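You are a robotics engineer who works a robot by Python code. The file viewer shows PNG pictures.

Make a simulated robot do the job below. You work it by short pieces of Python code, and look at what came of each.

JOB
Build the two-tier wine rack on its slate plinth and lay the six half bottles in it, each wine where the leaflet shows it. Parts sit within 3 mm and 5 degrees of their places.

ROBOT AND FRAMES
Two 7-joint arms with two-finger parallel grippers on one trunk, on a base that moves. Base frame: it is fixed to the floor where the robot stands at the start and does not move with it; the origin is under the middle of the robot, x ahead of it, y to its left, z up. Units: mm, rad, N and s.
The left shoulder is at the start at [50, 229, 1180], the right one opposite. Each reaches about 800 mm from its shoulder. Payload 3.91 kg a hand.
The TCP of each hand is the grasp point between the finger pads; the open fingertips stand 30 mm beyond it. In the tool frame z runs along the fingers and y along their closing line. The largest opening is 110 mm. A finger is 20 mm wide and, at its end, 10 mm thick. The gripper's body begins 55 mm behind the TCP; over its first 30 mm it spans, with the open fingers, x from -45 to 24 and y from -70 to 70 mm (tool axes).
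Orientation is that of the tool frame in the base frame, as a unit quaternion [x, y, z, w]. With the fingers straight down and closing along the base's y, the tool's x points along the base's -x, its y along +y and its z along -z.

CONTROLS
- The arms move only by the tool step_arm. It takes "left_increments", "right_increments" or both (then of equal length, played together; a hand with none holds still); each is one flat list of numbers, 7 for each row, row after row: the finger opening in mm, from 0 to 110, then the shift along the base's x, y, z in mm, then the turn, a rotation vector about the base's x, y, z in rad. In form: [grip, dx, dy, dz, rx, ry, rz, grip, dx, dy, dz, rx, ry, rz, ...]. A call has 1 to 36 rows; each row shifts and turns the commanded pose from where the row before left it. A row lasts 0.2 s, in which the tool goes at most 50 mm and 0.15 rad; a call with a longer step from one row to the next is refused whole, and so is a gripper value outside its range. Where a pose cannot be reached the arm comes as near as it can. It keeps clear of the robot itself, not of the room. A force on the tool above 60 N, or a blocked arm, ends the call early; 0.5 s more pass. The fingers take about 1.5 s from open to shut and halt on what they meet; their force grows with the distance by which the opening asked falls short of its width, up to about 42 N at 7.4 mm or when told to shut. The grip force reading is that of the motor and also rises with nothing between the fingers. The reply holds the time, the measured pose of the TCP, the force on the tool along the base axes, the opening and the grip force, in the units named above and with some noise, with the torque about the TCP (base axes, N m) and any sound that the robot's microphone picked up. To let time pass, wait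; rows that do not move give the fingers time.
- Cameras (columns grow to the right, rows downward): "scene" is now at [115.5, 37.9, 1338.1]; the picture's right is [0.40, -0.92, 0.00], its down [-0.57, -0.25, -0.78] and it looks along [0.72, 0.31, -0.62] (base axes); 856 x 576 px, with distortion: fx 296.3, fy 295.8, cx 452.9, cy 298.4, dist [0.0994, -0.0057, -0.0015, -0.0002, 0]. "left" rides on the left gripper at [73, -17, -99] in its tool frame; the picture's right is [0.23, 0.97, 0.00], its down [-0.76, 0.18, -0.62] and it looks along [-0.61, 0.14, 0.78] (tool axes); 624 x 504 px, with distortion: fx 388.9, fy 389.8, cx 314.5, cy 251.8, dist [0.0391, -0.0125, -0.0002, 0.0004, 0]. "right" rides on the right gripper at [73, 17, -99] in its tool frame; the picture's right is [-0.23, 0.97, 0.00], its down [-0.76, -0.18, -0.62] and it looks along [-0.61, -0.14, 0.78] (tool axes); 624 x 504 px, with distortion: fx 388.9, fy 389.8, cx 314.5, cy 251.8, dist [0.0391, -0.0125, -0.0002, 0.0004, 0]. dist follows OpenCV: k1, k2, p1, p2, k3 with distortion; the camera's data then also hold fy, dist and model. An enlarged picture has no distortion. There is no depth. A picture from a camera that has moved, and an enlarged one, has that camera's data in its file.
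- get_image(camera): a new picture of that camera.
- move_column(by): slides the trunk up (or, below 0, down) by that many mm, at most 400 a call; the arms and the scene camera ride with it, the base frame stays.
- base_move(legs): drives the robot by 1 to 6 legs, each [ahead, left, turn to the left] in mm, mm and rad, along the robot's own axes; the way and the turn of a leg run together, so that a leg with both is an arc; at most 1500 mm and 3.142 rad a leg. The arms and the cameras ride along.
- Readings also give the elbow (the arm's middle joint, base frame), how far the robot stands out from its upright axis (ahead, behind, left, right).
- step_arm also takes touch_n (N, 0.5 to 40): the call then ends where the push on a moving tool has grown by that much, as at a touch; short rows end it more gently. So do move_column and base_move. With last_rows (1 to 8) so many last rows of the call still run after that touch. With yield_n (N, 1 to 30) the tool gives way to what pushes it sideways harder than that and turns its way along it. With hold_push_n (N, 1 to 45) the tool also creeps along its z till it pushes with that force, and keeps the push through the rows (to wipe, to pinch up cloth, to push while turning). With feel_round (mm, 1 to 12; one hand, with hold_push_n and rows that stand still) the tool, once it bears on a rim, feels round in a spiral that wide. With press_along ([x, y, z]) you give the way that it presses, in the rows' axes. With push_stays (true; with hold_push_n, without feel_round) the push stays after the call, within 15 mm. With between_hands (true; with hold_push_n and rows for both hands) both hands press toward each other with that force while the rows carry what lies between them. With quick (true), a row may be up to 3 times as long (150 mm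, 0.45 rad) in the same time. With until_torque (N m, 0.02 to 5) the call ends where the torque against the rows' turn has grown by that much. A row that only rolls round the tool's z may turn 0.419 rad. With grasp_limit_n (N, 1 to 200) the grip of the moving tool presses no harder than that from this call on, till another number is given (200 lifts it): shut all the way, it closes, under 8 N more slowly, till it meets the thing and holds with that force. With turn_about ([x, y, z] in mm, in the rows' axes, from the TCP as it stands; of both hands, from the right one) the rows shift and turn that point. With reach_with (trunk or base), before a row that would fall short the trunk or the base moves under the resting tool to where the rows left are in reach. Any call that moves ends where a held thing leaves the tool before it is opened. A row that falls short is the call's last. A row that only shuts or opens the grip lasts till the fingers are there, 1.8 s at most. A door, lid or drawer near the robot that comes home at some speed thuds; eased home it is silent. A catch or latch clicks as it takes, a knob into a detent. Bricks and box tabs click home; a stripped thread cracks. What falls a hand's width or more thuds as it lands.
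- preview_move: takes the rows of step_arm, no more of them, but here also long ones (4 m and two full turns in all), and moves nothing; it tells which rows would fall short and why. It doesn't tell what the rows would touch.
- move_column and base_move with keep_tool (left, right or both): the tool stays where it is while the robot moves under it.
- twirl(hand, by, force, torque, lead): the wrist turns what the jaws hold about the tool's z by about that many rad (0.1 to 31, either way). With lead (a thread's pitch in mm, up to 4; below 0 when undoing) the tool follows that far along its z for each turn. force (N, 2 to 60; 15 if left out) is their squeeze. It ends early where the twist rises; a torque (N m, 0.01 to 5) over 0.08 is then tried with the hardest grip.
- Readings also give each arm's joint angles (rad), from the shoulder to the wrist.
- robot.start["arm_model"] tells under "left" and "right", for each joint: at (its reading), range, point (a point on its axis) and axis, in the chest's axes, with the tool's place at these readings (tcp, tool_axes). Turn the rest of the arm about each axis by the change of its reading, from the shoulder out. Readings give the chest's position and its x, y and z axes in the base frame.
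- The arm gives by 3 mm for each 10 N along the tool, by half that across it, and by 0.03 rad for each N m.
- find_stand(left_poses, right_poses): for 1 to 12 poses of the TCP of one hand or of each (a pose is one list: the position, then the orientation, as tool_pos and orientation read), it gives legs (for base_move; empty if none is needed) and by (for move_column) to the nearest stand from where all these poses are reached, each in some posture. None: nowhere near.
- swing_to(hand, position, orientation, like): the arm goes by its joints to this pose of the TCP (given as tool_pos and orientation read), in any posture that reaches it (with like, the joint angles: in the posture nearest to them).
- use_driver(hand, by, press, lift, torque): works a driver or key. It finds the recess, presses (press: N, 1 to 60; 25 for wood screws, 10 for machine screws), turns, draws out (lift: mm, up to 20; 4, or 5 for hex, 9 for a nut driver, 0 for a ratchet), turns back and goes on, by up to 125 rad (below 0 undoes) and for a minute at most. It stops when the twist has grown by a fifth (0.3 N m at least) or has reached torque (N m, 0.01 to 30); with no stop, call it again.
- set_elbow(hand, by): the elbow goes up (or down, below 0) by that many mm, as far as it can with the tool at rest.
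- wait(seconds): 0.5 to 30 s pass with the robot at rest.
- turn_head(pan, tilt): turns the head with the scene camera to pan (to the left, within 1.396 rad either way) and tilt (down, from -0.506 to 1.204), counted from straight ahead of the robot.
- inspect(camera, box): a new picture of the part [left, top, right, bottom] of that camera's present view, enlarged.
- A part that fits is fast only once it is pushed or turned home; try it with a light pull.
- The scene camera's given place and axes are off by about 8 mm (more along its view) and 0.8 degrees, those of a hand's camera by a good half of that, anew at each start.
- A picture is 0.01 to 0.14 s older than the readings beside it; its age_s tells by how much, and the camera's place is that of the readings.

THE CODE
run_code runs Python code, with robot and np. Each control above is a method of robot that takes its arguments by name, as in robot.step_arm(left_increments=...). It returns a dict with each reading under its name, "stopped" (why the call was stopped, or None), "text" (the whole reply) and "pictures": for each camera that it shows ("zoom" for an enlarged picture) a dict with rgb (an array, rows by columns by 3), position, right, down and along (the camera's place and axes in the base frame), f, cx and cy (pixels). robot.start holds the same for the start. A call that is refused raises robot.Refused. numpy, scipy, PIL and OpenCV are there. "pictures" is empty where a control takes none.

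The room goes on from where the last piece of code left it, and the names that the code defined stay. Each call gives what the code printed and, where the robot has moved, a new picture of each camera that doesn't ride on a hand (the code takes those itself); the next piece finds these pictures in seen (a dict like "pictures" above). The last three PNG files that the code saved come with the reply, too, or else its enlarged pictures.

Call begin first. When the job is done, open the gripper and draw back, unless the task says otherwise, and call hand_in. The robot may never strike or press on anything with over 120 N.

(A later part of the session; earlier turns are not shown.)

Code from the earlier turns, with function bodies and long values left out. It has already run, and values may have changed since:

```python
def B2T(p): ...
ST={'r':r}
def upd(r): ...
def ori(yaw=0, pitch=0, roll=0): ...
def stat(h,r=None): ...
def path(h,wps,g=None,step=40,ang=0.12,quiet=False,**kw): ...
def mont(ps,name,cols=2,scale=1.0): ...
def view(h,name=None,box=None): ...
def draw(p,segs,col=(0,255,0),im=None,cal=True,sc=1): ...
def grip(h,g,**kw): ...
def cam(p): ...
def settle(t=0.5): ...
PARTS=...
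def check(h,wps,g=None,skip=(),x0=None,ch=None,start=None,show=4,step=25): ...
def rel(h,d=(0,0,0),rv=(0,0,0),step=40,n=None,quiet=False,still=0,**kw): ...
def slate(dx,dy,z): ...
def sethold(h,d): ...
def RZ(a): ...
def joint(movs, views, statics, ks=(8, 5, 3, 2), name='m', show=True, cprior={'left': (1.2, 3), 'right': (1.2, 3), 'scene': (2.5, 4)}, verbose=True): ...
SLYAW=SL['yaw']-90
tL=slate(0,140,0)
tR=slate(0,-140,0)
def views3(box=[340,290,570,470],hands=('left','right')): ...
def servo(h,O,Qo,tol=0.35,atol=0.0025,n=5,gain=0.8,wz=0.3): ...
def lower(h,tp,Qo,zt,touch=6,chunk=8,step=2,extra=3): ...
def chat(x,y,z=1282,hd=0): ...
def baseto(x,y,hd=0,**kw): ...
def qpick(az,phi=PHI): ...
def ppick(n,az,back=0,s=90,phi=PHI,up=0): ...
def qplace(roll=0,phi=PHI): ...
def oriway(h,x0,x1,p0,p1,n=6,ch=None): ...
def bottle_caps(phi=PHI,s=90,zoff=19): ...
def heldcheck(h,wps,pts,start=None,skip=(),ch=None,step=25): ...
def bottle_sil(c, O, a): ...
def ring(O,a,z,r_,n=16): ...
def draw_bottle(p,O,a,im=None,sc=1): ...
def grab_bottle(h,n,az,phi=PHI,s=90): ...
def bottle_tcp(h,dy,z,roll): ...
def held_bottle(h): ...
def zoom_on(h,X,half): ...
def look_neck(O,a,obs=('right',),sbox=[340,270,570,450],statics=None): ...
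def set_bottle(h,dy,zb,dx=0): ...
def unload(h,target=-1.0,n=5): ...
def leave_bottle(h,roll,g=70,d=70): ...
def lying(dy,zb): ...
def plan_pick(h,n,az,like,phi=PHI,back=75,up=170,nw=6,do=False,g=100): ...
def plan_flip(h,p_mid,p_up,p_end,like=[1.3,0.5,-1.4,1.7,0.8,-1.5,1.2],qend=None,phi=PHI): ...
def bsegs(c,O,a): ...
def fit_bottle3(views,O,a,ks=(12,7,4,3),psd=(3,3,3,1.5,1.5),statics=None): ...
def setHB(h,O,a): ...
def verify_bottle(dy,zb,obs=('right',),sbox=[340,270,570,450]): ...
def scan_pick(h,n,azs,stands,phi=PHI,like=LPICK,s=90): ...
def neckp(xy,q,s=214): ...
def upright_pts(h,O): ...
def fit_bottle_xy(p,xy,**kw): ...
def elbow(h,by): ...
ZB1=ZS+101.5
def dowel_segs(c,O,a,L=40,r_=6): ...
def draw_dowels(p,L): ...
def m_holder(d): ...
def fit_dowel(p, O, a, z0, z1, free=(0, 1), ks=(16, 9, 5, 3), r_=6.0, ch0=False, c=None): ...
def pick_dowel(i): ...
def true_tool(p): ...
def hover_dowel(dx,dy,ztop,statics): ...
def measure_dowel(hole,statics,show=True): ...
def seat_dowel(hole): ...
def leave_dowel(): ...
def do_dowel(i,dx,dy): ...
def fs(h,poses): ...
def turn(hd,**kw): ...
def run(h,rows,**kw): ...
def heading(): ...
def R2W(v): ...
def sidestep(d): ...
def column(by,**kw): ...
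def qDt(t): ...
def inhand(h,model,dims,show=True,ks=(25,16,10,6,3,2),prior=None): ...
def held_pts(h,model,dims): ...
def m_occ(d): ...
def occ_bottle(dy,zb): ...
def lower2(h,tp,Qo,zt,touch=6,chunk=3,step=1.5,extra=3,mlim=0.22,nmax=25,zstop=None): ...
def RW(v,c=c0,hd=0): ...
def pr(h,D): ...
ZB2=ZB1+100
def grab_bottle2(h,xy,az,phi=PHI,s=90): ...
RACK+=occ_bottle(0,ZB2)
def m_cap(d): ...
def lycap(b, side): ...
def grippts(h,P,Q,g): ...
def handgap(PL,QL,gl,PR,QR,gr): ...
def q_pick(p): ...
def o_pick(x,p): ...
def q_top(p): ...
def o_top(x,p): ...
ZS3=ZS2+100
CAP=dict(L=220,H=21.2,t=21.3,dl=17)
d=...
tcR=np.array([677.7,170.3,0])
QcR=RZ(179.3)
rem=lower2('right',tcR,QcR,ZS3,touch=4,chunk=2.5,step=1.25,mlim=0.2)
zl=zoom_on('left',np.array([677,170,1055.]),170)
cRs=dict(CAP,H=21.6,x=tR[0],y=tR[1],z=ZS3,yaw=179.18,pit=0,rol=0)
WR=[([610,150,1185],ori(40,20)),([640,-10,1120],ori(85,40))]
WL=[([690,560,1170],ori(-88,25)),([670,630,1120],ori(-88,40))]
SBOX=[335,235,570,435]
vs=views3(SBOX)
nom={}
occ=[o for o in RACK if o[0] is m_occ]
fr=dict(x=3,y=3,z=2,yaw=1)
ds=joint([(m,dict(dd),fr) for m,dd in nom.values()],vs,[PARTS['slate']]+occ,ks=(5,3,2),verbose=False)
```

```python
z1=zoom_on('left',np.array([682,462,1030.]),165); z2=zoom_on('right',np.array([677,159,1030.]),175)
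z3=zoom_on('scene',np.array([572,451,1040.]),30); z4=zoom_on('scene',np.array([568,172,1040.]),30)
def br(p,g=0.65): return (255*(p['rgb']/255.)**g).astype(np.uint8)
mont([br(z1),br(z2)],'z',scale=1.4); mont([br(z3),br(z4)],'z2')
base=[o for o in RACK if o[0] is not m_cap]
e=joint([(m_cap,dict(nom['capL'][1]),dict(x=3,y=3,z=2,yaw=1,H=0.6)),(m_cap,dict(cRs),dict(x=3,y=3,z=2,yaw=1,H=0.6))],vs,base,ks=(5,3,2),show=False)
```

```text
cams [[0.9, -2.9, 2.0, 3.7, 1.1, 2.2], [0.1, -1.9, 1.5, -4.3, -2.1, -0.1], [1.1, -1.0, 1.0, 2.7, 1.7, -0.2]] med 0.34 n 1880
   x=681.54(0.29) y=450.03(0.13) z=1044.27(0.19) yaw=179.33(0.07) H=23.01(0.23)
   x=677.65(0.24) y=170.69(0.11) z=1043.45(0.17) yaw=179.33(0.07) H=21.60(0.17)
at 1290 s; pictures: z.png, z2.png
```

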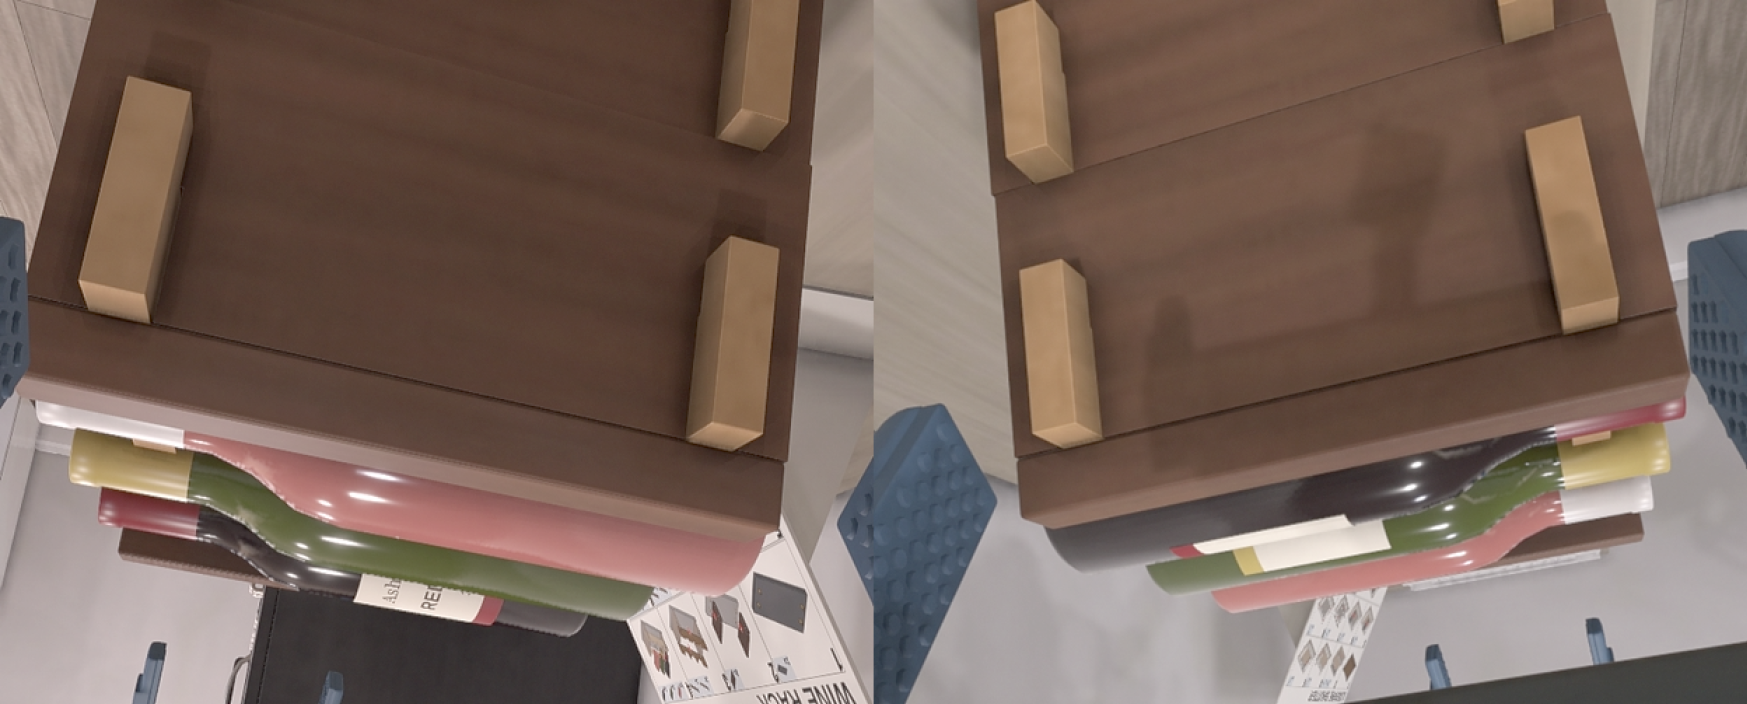

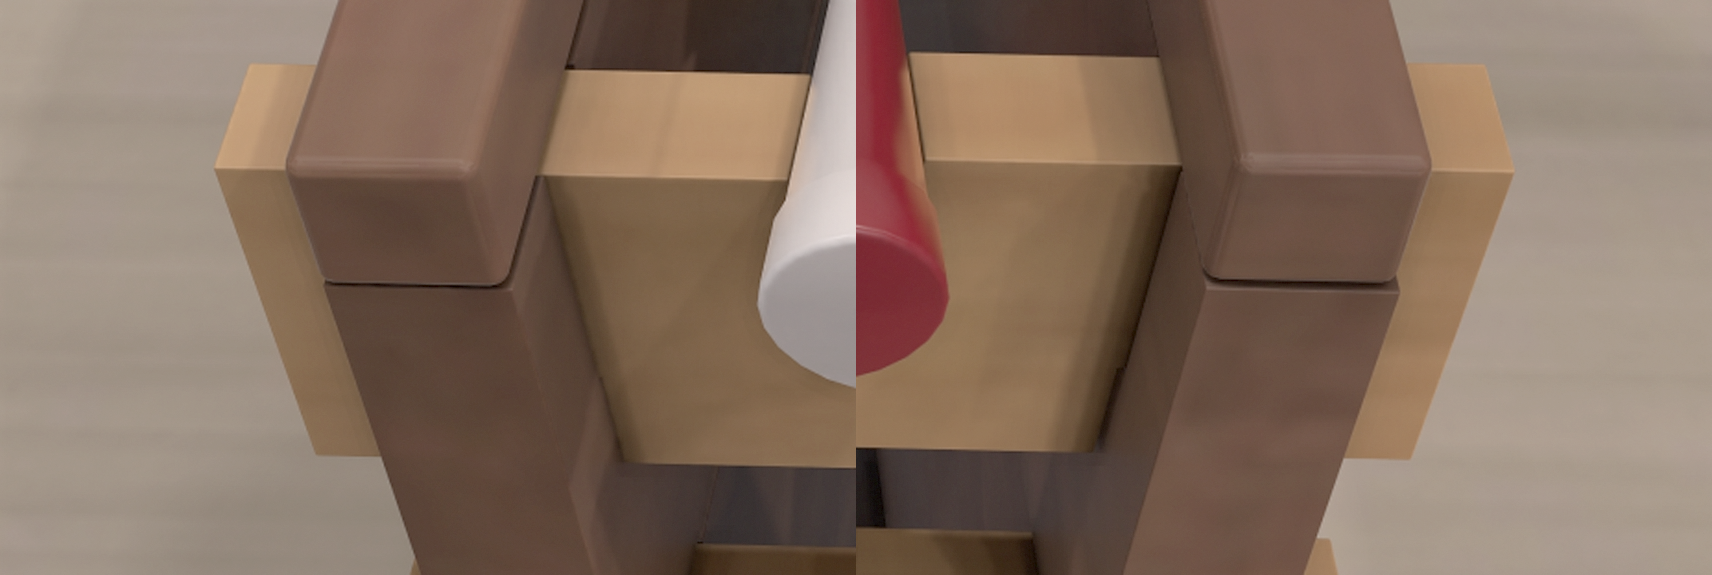

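```python
WL=[([700,560,1175],ori(-88,20)),([800,400,1175],ori(-90,5))]; check('left',WL,g=110); path('left',WL,g=110)
V=[view('scene',None,SBOX),view('left')]; joint([],V,RACK,ks=(6,4,2),show=False)
a0=RZ(SLYAW).apply([-1,0,0])
zb=zoom_on('scene',slate(110,0,ZB2+10),62); zb['extra']=V[0]['extra']
zf=zoom_on('scene',slate(-110,0,ZB2-45),75); zf['extra']=V[0]['extra']
def dr(p,items):
    S=[]
    for dy,z_,rings in items:
        O=slate(125,dy,z_)
        for s_,r_ in rings: S+=list(ring(O,a0,s_,r_,36))
    return draw(cam(p),S,cal=False)
back=[(dy,ZB2,[(0,27),(4,30)]) for dy in(85,0,-85)]
mont([dr(zb,back),dr(zf,[(dy,z_,[(240,14.5)]) for dy in(85,0,-85) for z_ in(ZB1,ZB2)]),dr(V[1],back)],'m')
```

```text
-> [ 700.  560. 1175.] err 0.0 margin 0.43 j [1.63, 0.84, -1.42, 1.38, 1.86, -1.58, -0.97] elb [ 435.  759. 1294.] [('capLs', 'fing', 114), ('R4', 'fing', 122), ('R2', 'fing', 124), ('D', 'fing', 131)]
-> [ 800.  400. 1175.] err 0.0 margin 0.34 j [1.71, 0.01, -1.55, 0.44, 1.69, -1.67, -1.13] elb [ 522.  523. 1322.] [('b2L', 'fing', 70), ('capLs', 'fing', 78), ('b2M', 'fing', 97), ('D', 'fing', 100)]
left p [ 799.9  401.4 1175.6] z [-0.006, -0.094, -0.996] y [1.0, 0.007, -0.007] F [ 0.3  0.2 -0.2] M [-0.01, 0.01, 0.03] open 109.6 gf 0.0 stop None
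 cams [[0.4, -4.5, 0.2, 5.1, 0.5, 1.8], [-0.0, -0.1, -0.0, -0.7, -1.3, -1.4]] med 0.35 n 1165
at 1292 s; pictures: scene, m.png
```

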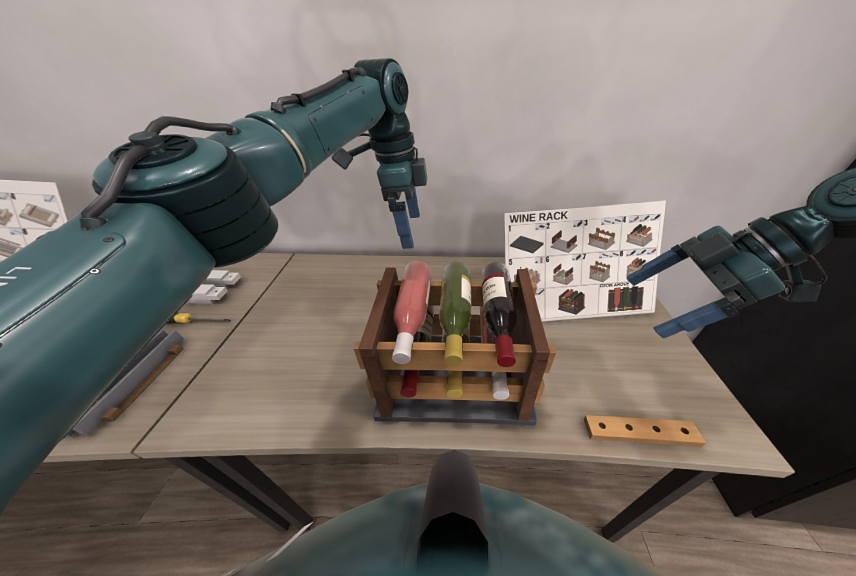

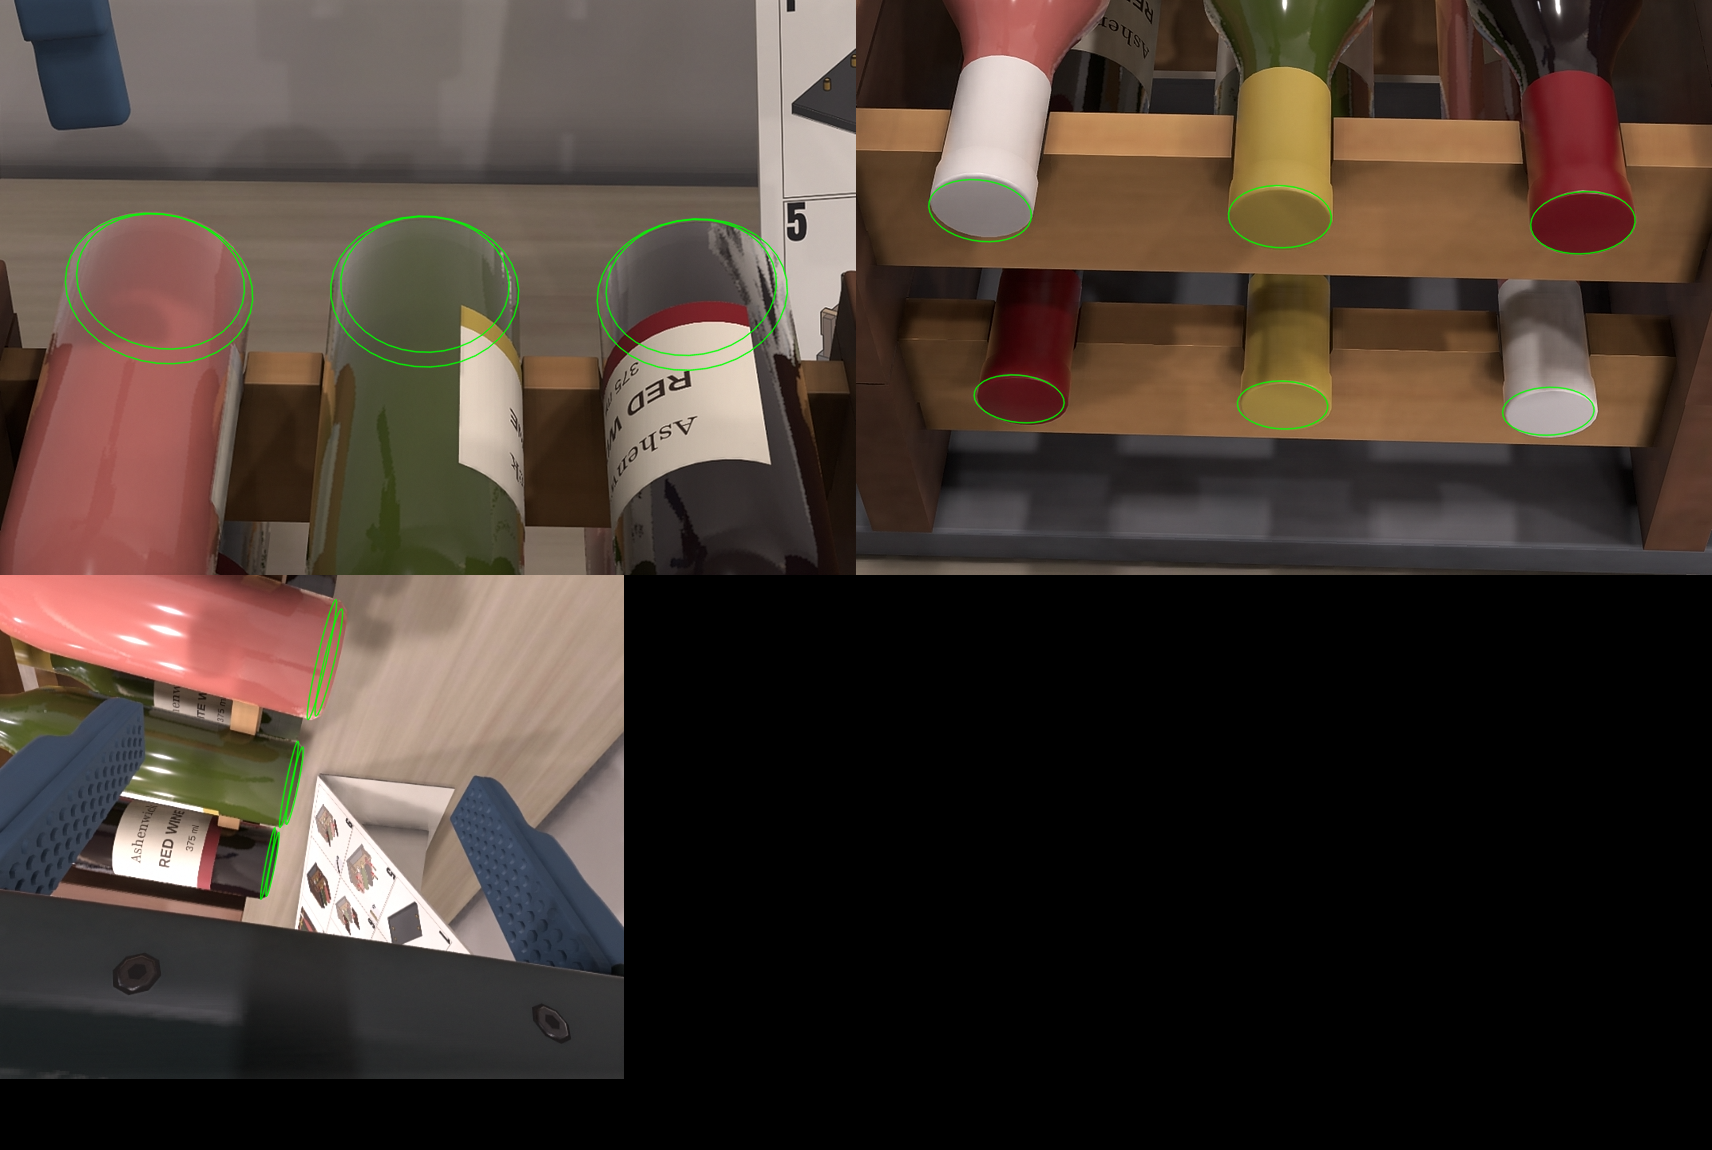

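```python
WL=[([720,540,1180],ori(-88,15)),([600,640,1180],ori(-50,20))]; check('left',WL,g=110); path('left',WL,g=110)
WR=[([590,-40,1170],ori(55,25))]; check('right',WR,g=110); path('right',WR,g=110)
baseto(0,310,0)
r=upd(robot.wait(seconds=3)); print([l for l in r['text'].split('\n') if 'sound' in l or 'stops' in l or 'opening' in l])
mont([view('scene',None,[340,195,650,385])],'m',cols=1,scale=1.5)
```

```text
-> [ 720.  540. 1180.] err 0.0 margin 0.33 j [1.65, 0.72, -1.41, 1.29, 1.78, -1.64, -0.94] elb [ 461.  729. 1298.] [('b2L', 'fing', 74), ('capLs', 'fing', 81), ('D', 'fing', 102), ('R2', 'fing', 105)]
-> [ 600.  640. 1180.] err 0.0 margin 0.40 j [1.63, 1.34, -1.37, 1.92, 1.77, -1.47, -0.27] elb [ 306.  836. 1285.] [('capLs', 'fing', 110), ('R4', 'fing', 125), ('D', 'fing', 128), ('R2', 'fing', 129)]
left p [ 599.8  640.1 1180.6] z [0.218, -0.257, -0.942] y [0.767, 0.642, 0.002] F [ 0.5 -0.6 -0.2] M [0.02, -0.03, 0.05] open 109.6 gf 0.1 stop None
-> [ 590.  -40. 1170.] err 0.0 margin 0.59 j [1.29, 1.44, -1.06, 1.92, 1.82, -1.42, -0.47] elb [ 276. -223. 1272.] [('R4', 'fing', 139), ('capRs', 'fing', 145), ('C', 'fing', 153), ('R2', 'fing', 167)]
right p [ 591.7  -41.  1168.1] z [0.238, 0.349, -0.907] y [-0.819, 0.574, 0.006] F [-0.7  0.2 -0.7] M [0.04, -0.01, 0.0] open 109.8 gf 0.1 stop None
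base [   0.8  307.8 1279.1] hd 0.1 dt 1.9 None ['stops so far: 1']
['left_opening: 109.6', 'right_opening: 109.8', 'stops so far: 1']
at 1301 s; pictures: scene, m.png
```

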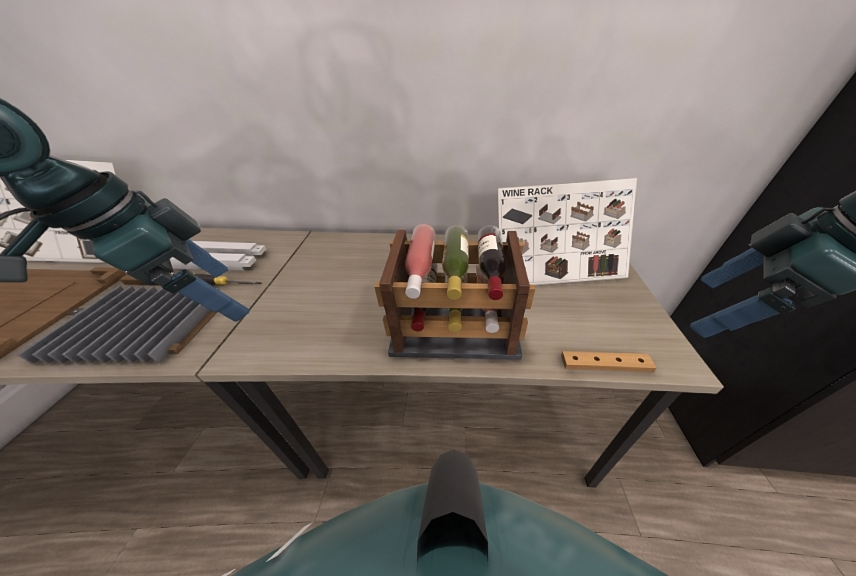

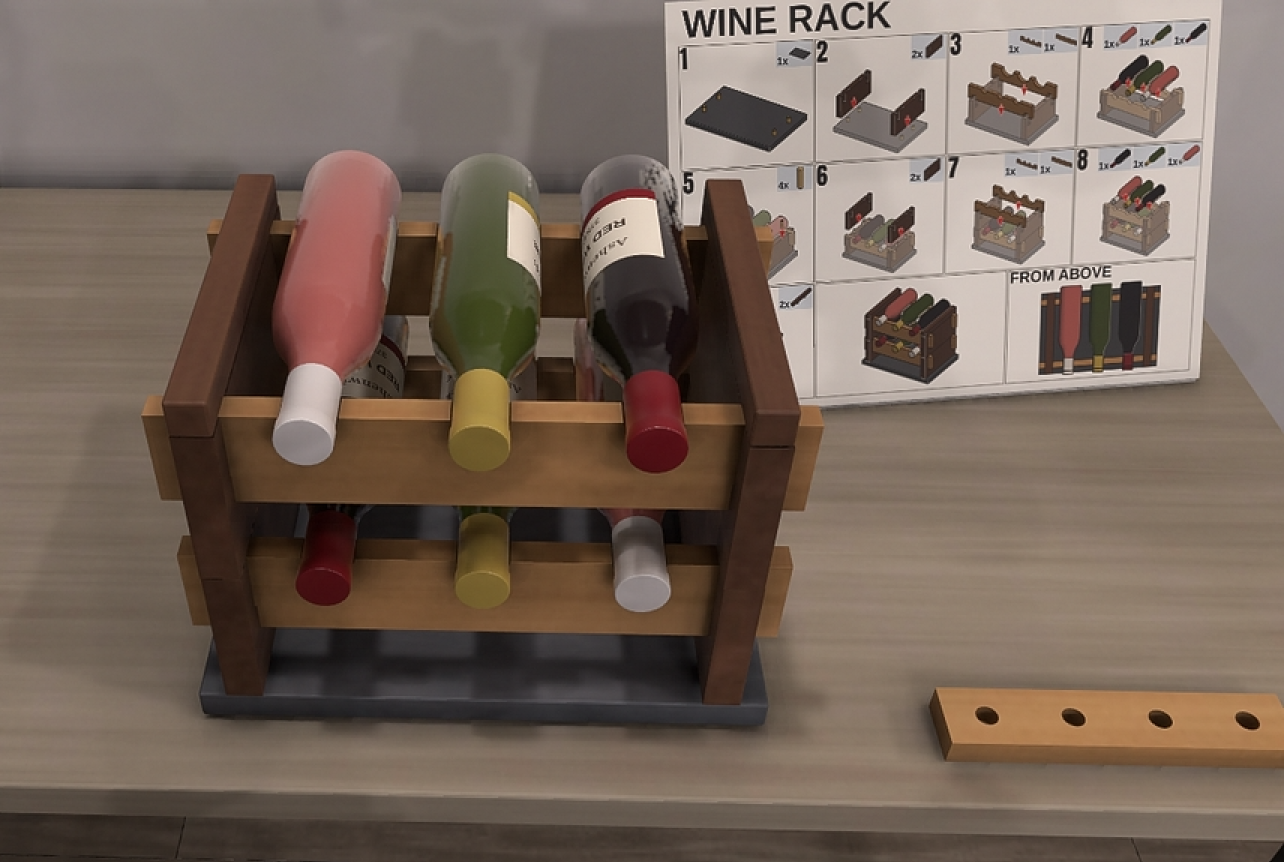

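Request:
hand_in()

```text
Handed in.
```

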